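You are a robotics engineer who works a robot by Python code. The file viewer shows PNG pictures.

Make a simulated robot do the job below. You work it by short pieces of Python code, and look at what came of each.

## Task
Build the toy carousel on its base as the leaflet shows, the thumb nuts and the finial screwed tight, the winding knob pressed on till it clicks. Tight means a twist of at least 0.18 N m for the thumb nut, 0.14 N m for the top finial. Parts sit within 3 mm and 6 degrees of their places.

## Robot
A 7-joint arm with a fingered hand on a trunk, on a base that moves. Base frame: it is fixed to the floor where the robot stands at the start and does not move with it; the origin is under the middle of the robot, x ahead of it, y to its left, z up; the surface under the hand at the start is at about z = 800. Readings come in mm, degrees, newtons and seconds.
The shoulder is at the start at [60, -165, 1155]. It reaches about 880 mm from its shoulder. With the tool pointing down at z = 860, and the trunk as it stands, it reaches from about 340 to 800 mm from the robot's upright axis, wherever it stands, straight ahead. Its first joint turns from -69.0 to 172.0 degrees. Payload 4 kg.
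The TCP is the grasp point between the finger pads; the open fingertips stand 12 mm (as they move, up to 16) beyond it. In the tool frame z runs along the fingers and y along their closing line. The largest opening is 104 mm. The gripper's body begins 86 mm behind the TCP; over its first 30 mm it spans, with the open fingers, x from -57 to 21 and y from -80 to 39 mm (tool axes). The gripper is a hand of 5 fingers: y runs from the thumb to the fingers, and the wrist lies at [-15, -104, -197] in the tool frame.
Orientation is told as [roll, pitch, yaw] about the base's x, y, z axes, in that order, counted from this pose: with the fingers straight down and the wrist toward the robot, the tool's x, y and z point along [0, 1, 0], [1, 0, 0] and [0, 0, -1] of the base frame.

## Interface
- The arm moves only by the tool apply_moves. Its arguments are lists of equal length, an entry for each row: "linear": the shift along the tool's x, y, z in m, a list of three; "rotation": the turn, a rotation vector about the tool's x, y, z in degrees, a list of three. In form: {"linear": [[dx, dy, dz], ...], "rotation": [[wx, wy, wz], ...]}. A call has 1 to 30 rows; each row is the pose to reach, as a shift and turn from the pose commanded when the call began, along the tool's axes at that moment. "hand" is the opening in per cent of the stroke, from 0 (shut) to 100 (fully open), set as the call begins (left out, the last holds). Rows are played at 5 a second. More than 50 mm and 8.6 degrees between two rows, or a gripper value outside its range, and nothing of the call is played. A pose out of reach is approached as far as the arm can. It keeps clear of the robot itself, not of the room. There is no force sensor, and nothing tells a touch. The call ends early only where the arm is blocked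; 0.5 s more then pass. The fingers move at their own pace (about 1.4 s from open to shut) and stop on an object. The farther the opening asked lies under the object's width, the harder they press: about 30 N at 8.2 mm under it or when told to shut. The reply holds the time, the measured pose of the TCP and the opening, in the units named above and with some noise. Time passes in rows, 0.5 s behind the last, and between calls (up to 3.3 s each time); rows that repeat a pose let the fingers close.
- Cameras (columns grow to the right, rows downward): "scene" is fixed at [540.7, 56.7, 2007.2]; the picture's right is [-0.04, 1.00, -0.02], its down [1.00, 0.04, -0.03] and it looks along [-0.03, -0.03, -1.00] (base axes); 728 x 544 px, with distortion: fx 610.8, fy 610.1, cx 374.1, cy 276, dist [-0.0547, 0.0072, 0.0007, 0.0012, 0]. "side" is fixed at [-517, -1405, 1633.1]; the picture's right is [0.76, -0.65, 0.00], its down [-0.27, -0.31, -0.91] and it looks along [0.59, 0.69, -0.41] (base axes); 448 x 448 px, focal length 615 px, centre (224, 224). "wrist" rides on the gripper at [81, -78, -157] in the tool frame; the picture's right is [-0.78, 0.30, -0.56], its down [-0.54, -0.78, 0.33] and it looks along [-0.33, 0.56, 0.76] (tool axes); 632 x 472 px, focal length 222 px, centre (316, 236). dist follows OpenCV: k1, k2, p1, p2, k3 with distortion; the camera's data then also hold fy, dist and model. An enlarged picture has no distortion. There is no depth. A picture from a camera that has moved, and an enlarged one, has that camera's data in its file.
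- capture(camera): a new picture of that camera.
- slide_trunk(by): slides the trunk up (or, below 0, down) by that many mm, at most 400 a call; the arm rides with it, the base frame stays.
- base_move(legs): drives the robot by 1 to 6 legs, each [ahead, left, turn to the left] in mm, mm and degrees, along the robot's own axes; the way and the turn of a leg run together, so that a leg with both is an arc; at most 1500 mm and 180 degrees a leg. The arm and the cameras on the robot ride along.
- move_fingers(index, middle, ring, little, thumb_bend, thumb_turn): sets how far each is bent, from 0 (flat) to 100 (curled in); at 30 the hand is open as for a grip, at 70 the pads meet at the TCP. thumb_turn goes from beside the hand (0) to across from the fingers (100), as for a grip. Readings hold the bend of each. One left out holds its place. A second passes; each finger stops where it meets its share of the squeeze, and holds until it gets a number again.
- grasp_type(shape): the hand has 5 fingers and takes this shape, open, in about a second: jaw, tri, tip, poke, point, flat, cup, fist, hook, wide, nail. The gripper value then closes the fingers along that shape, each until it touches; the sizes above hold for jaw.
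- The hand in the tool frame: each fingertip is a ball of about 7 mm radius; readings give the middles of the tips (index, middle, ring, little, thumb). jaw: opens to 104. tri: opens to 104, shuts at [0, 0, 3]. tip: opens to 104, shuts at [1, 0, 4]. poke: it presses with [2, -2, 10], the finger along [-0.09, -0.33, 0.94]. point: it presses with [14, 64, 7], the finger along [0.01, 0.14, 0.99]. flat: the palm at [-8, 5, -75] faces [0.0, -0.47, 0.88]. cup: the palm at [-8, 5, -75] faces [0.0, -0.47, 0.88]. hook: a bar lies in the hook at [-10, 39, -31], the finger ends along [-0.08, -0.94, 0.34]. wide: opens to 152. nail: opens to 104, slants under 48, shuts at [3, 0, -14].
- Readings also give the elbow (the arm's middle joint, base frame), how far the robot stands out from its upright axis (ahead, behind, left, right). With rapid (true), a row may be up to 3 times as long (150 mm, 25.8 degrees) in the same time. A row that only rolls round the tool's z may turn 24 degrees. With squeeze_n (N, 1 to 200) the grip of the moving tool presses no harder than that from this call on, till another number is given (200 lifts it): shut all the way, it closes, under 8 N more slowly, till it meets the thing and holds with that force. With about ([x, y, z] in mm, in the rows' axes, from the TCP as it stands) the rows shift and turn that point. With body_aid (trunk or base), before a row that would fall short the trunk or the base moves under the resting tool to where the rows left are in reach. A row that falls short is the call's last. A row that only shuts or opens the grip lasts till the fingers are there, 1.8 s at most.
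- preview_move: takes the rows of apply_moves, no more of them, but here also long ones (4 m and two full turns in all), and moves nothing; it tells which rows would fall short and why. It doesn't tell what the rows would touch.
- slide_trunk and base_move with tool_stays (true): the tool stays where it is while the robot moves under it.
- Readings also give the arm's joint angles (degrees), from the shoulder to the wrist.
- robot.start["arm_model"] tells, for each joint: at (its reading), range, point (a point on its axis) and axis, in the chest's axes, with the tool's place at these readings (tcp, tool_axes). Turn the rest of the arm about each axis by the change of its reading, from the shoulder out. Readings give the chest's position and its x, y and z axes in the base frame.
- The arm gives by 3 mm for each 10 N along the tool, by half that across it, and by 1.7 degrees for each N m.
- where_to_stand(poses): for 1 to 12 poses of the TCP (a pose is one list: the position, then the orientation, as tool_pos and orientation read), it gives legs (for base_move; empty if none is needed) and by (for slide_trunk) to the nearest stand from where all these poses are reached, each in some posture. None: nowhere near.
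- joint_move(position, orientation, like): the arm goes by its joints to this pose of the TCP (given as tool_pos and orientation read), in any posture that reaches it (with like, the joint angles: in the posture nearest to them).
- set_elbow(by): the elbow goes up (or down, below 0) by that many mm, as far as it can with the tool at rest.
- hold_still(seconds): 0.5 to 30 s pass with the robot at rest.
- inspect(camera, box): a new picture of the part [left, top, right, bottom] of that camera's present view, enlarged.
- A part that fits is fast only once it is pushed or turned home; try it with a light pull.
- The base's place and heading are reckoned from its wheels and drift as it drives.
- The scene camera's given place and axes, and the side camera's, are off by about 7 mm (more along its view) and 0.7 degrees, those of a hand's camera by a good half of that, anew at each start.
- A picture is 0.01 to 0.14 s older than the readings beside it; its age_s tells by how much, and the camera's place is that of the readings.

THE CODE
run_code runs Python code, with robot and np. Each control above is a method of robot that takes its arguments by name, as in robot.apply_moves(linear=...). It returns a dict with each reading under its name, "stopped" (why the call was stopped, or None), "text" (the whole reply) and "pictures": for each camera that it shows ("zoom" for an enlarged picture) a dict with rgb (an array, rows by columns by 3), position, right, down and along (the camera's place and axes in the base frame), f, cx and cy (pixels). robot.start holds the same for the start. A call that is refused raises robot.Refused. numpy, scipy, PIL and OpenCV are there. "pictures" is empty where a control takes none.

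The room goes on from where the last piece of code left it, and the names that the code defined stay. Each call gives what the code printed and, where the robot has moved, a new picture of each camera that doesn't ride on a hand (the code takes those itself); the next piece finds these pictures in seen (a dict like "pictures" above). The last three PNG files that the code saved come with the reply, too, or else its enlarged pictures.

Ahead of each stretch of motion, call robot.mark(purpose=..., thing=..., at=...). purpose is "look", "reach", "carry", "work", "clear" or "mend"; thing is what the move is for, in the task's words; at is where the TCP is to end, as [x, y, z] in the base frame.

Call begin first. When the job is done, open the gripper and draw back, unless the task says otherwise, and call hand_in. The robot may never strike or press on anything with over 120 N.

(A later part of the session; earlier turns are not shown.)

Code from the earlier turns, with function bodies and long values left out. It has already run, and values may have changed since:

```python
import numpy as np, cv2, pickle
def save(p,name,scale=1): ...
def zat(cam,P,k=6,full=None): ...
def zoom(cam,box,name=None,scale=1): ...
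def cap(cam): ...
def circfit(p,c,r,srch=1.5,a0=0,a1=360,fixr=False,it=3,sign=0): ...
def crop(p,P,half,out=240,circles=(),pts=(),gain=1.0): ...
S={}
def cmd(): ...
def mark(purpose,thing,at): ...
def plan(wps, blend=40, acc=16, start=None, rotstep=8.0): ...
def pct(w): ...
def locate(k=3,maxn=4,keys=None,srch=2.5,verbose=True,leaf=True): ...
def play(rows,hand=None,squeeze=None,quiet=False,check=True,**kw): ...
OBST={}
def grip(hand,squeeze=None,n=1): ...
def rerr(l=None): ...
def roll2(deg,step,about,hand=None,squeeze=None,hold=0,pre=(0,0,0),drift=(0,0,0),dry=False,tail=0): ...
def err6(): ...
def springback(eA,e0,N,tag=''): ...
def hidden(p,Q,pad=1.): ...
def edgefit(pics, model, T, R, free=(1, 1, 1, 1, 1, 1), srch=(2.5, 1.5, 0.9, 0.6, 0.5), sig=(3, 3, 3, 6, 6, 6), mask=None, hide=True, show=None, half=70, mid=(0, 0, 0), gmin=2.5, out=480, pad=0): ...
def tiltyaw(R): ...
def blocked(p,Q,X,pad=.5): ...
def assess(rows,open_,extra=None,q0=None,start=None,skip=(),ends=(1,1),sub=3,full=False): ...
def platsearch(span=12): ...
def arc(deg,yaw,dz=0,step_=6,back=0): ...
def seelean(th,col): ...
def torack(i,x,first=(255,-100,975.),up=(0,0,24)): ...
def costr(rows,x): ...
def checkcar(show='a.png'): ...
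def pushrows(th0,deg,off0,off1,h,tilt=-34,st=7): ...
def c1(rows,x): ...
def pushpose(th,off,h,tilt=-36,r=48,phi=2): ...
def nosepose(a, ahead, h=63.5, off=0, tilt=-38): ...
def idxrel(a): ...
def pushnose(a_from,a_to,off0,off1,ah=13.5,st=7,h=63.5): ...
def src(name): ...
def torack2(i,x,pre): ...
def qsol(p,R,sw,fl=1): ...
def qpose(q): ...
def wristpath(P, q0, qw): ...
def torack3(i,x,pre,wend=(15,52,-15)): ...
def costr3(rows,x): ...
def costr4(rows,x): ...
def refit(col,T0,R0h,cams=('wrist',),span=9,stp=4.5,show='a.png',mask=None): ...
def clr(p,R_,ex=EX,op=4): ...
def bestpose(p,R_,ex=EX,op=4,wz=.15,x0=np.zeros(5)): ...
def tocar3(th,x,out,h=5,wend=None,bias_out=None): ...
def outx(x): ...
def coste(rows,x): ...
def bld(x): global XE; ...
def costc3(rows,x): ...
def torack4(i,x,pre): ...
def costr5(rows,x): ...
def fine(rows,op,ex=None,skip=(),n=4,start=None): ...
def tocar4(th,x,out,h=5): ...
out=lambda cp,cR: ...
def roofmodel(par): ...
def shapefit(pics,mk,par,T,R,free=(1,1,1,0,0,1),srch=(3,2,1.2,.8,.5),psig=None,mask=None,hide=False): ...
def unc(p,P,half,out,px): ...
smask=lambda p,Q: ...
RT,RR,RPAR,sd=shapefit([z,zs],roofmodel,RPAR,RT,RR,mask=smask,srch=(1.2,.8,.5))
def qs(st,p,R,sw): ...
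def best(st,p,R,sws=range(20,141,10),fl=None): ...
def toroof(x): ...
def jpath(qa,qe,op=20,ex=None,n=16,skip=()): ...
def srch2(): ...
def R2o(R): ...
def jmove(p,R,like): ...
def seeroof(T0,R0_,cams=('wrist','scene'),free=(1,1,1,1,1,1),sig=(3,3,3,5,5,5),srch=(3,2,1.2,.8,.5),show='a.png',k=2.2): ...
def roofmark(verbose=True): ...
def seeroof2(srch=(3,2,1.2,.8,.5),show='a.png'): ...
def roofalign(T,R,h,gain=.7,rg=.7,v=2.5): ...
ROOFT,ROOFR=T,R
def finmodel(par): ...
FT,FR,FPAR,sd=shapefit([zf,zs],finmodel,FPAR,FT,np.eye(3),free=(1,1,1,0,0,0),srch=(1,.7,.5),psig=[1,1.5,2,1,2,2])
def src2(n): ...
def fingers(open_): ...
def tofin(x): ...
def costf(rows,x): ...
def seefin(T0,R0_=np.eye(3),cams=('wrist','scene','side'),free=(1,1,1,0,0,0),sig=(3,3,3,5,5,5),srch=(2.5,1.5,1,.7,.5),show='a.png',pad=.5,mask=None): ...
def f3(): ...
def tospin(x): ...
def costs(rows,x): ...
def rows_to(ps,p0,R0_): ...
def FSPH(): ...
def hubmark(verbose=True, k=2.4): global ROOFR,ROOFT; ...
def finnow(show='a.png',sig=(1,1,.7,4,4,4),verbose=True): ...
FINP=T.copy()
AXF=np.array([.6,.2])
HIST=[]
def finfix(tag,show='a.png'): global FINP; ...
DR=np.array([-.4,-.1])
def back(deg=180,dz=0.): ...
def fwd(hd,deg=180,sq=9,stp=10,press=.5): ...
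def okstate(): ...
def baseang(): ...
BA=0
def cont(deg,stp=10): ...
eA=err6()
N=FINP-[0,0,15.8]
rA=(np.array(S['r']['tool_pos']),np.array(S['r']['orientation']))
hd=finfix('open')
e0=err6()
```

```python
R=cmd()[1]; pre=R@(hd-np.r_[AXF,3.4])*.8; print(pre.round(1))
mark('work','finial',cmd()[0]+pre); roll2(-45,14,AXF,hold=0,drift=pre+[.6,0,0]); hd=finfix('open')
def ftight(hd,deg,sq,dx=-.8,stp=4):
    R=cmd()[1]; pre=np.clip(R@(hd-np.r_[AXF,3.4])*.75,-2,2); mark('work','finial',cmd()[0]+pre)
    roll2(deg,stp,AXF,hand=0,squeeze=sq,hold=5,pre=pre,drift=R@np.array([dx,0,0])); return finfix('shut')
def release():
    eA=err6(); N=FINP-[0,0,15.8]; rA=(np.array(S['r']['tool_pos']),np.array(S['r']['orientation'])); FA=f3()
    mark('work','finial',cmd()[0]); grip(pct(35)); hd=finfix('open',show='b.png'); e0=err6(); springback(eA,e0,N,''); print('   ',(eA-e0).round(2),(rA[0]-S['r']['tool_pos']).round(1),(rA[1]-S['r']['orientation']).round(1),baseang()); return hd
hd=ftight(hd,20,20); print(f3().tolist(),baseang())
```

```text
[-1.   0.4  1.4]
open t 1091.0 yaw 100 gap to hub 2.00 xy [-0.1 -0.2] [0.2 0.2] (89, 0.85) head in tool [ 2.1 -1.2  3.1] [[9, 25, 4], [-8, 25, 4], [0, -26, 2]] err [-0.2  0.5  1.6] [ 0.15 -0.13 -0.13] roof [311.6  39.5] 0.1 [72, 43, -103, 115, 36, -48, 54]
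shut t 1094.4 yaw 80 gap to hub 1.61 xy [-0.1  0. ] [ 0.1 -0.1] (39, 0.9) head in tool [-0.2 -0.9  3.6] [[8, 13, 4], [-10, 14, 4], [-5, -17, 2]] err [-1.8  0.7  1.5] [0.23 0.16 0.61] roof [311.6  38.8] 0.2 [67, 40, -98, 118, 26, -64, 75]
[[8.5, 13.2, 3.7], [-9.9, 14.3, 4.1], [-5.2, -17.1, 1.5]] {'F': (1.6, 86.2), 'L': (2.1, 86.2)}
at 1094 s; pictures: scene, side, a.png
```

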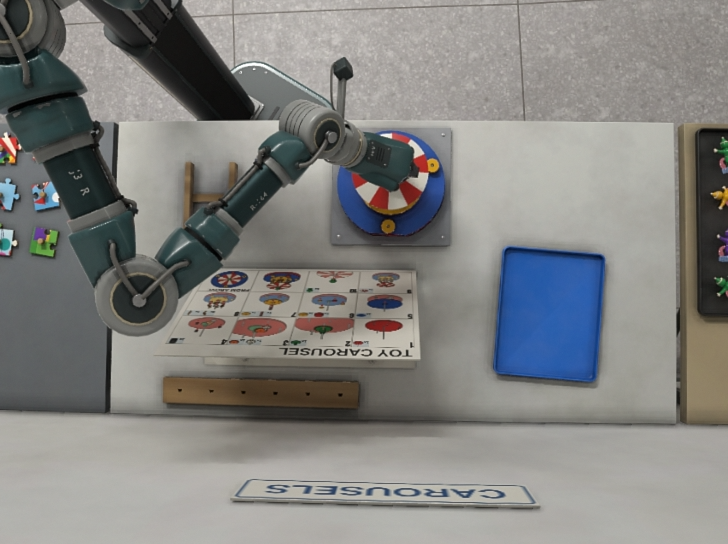

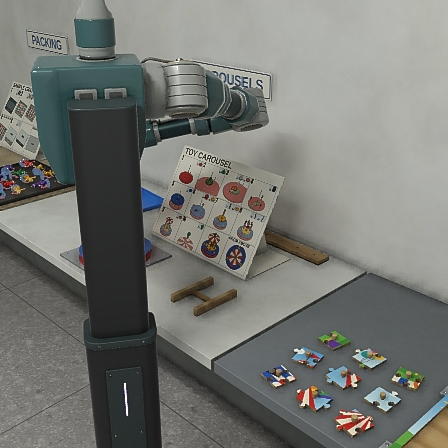

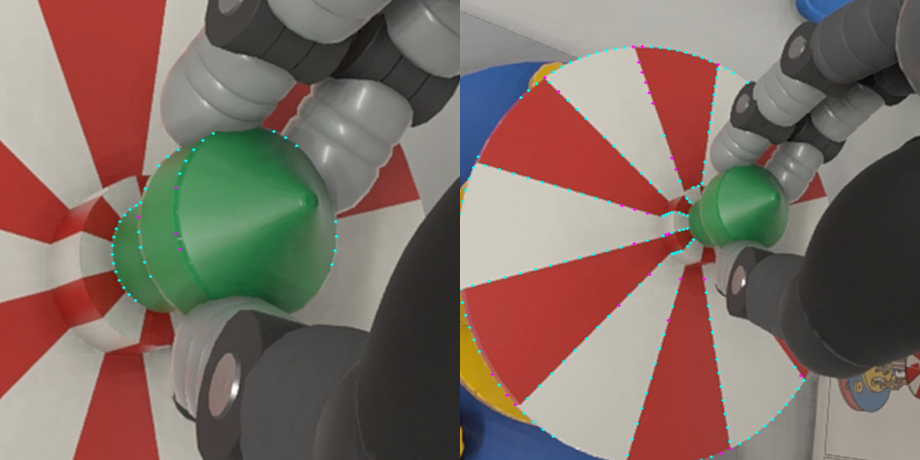

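```python
hd=release()
```

```text
t 1095.9 p [313.2  40.1 986.4] err [-0.1  0.8 -0.9] [0.1 0.1 0.1] w 37.0 q [67, 40, -98, 118, 26, -65, 75] 
open t 1095.9 yaw 80 gap to hub 2.14 xy [-0.2 -0. ] [0.2 0.2] (91, 0.87) head in tool [ 1.9 -0.3  2.7] [[9, 25, 4], [-9, 25, 4], [1, -26, 2]] err [ 0.  -0.3  1.1] [0.03 0.04 0.06] roof [311.6  38.8] 0.2 [67, 40, -98, 118, 26, -65, 75]
 spring back: F [-12.    6.6   1.3] torque on the nut 0.333
    [-1.81  0.98  0.39  0.2   0.12  0.55] [-0.7 -0.2  0.9] [ 0.1 -0.2  0.6] {'F': (1.5, 86.3), 'L': (2.0, 86.2)}
at 1096 s; pictures: scene, side, b.png
```

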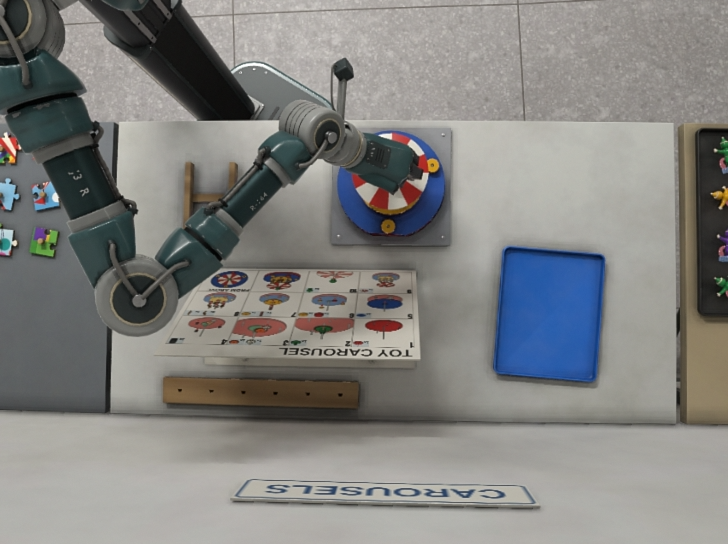

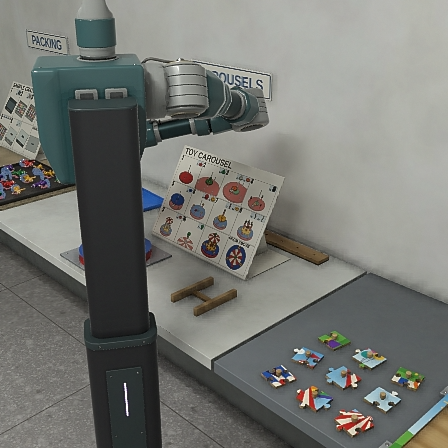

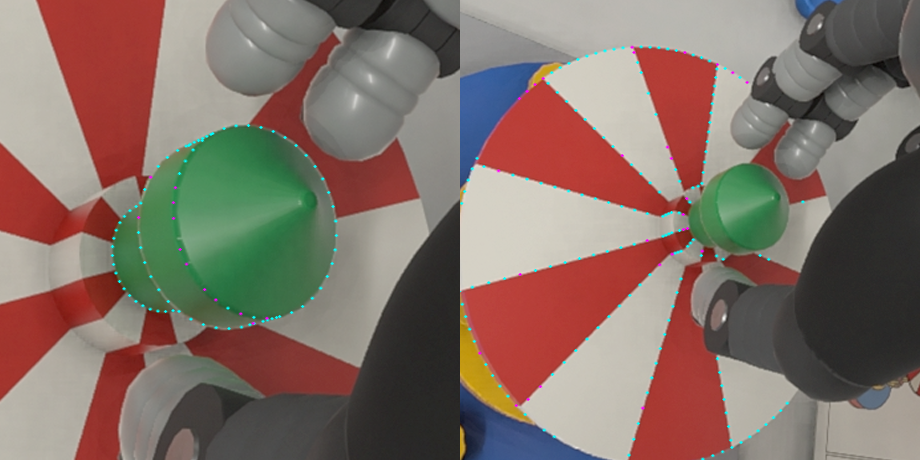

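```python
OBST['fin']=(FINP.copy(),12.5); S['bias']=(np.zeros(3),np.eye(3)); cp,cR=cmd()
rows=plan([(cp+[0,0,48],cR,22),(np.array([135,10,1035.]),cR,40)],blend=[22],acc=12); rows+=[rows[-1]]
o=assess(rows,100,ends=(0,0),full=True); assert o['m']>8
mark('clear','finial',rows[-1][0]); play(rows,hand=100,squeeze=200)
locate(leaf=True,verbose=False)
C=np.r_[ROOFT[:2],900.]; zc=zat('scene',C,4.2); save(crop(zc,C,125,800,gain=1.15),'a.png')
zw=zat('wrist',C,2.4); im=crop(zw,C,135,800,gain=1.25); save(np.ascontiguousarray(np.rot90(im,1)),'b.png'); print(baseang())
```

```text
fin:12/99 fin:31/99 fin:42/99 fin:42/99 fin:60/99 fin:81/99 roofc:96/99 roofc:108/99 roofc:114/99 roofc:114/99
n 10 arm 156 margin 18 dq 6 q [66, 13, -98, 124, 26, -94, 91] elbow [ 445. -149. 1228.] miss 2
t 1098.3 p [ 135.3    7.7 1033.9] err [ 0.3 -2.3 -1.1] [ 0.1  0.1 -0. ] w 103.8 q [66, 13, -99, 125, 26, -94, 92] 
{'F': (1.5, 86.3), 'L': (2.0, 86.2), 'R': (0.3, 85.6)}
at 1098 s; pictures: scene, side, a.png, b.png
```

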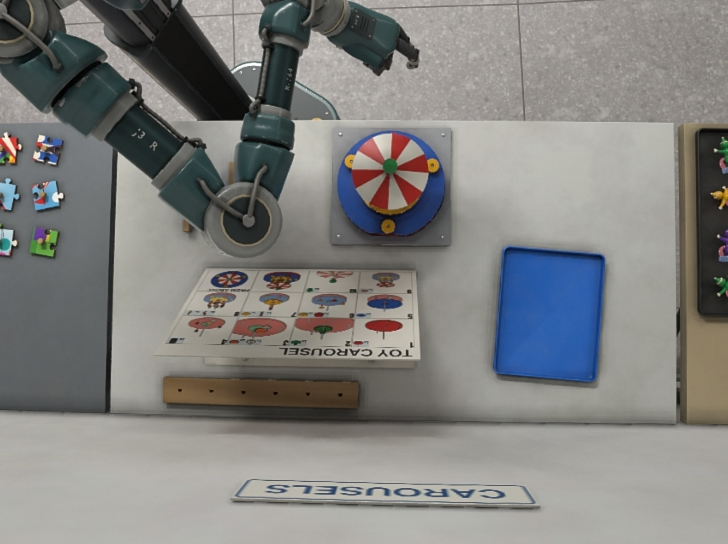

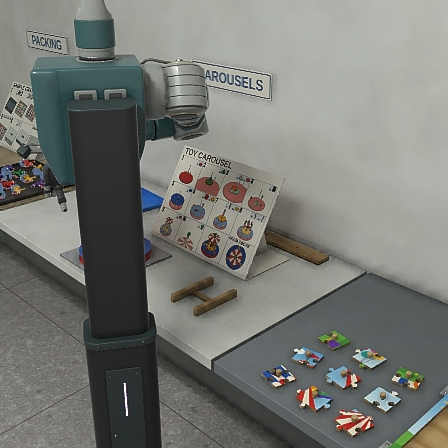

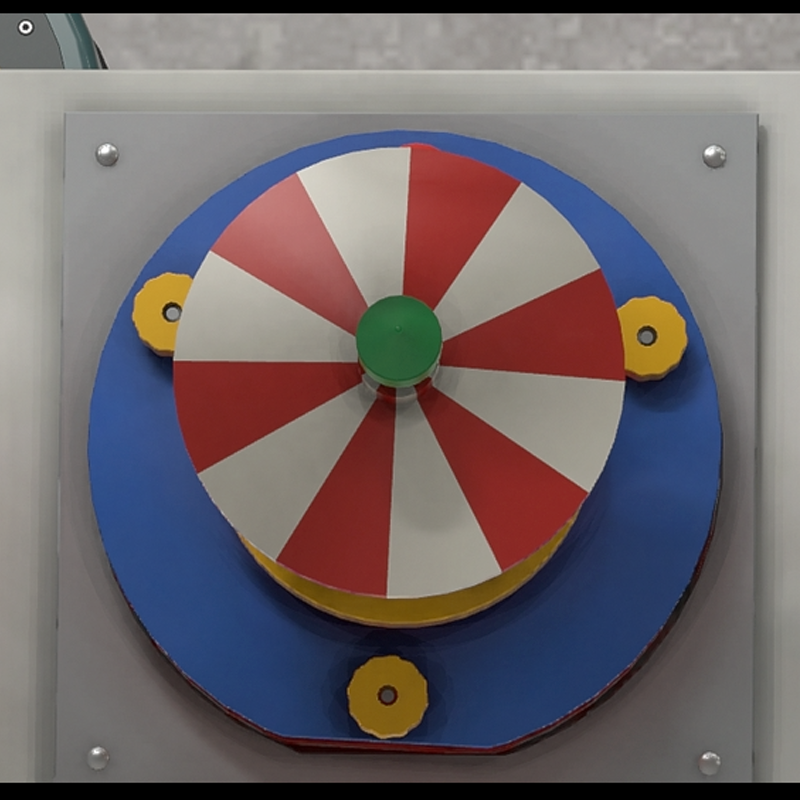

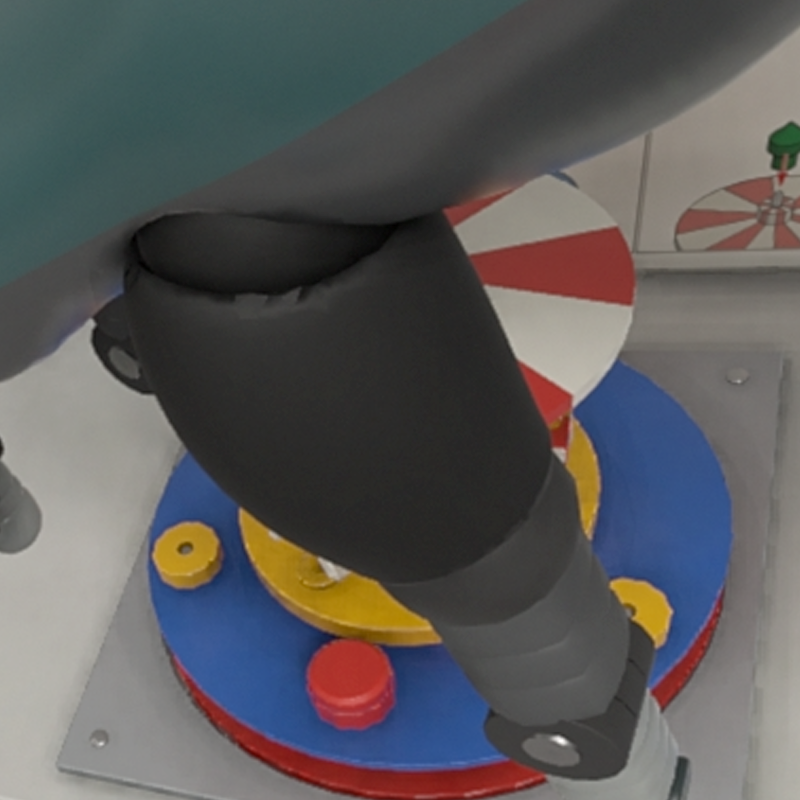

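```python
zc=zat('scene',ROOFT,6); FINP=np.r_[ROOFT[:2],1001.]
Tr,Rr,sd,info=edgefit([zc],roofmodel(RPAR),ROOFT,ROOFR,sig=(3,3,2,2,2,2),srch=(1.5,1,.7,.5),hide=False,mask=lambda p,Q:~blocked(p,Q,FSPH(),0)); print('roof',Tr.round(2),tiltyaw(Rr),sd,info)
T,R,sd,info=edgefit([zc],finmodel(FPAR),FINP,np.eye(3),free=(1,1,0,1,1,0),sig=(2,2,1,3,3,3),srch=(1.5,1,.7,.5),hide=False); print('finial',T.round(2),tiltyaw(R)[0],sd,info)
full=cap('side'); a_=zoom('side',[165,205,275,290]); f_=cap('scene'); b_=zoom('scene',[195,258,315,330])
im1=cv2.resize(a_['rgb'],(700,int(700*a_['rgb'].shape[0]/a_['rgb'].shape[1]))); save(im1,'a.png'); save(np.ascontiguousarray(np.rot90(b_['rgb'],2)),'b.png')
zs=zat('side',np.r_[ROOFT[:2],880.],3.5); save(crop(zs,np.r_[ROOFT[:2],880.],170,700,gain=1.2),'c.png')
```

```text
roof [311.72  38.87 963.6 ] (array([0. , 0.1]), 0.2) [0.17 0.1  0.87 0.27 0.27 0.05] [('scene', 259, 0.99)]
finial [ 311.71   39.3  1001.  ] [-1.2 -0.3] [0.54 0.41 0.   1.42 1.92 0.  ] [('scene', 76, 0.87)]
at 1098 s; pictures: a.png, b.png, c.png
```

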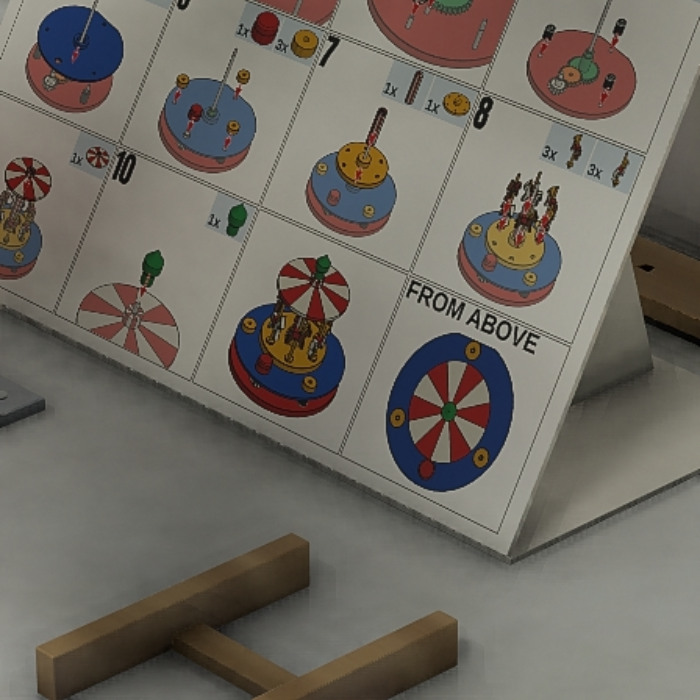

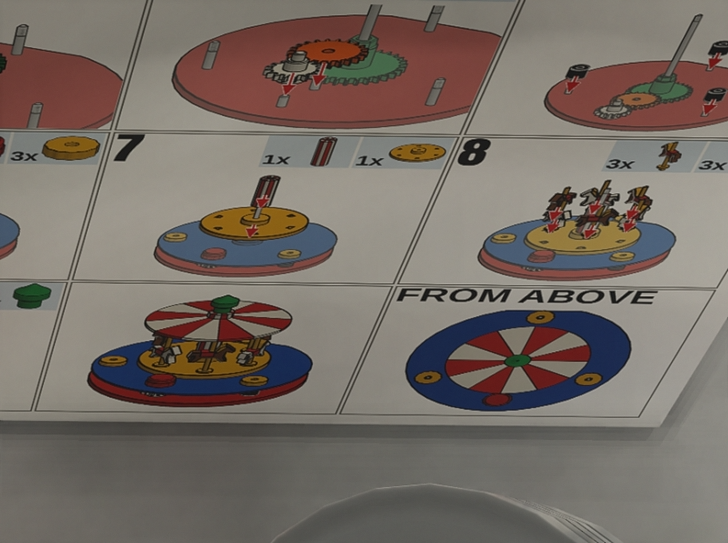

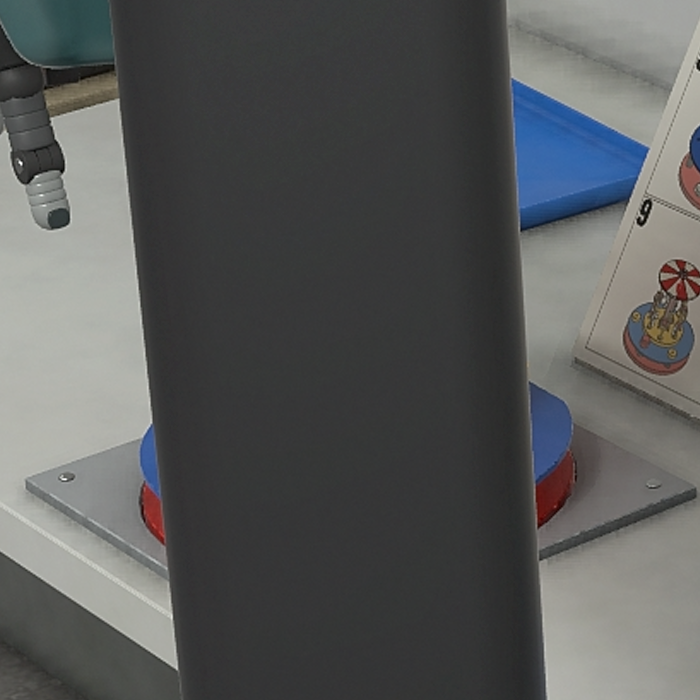

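Request:
hand_in()

```text
Handed in.
```

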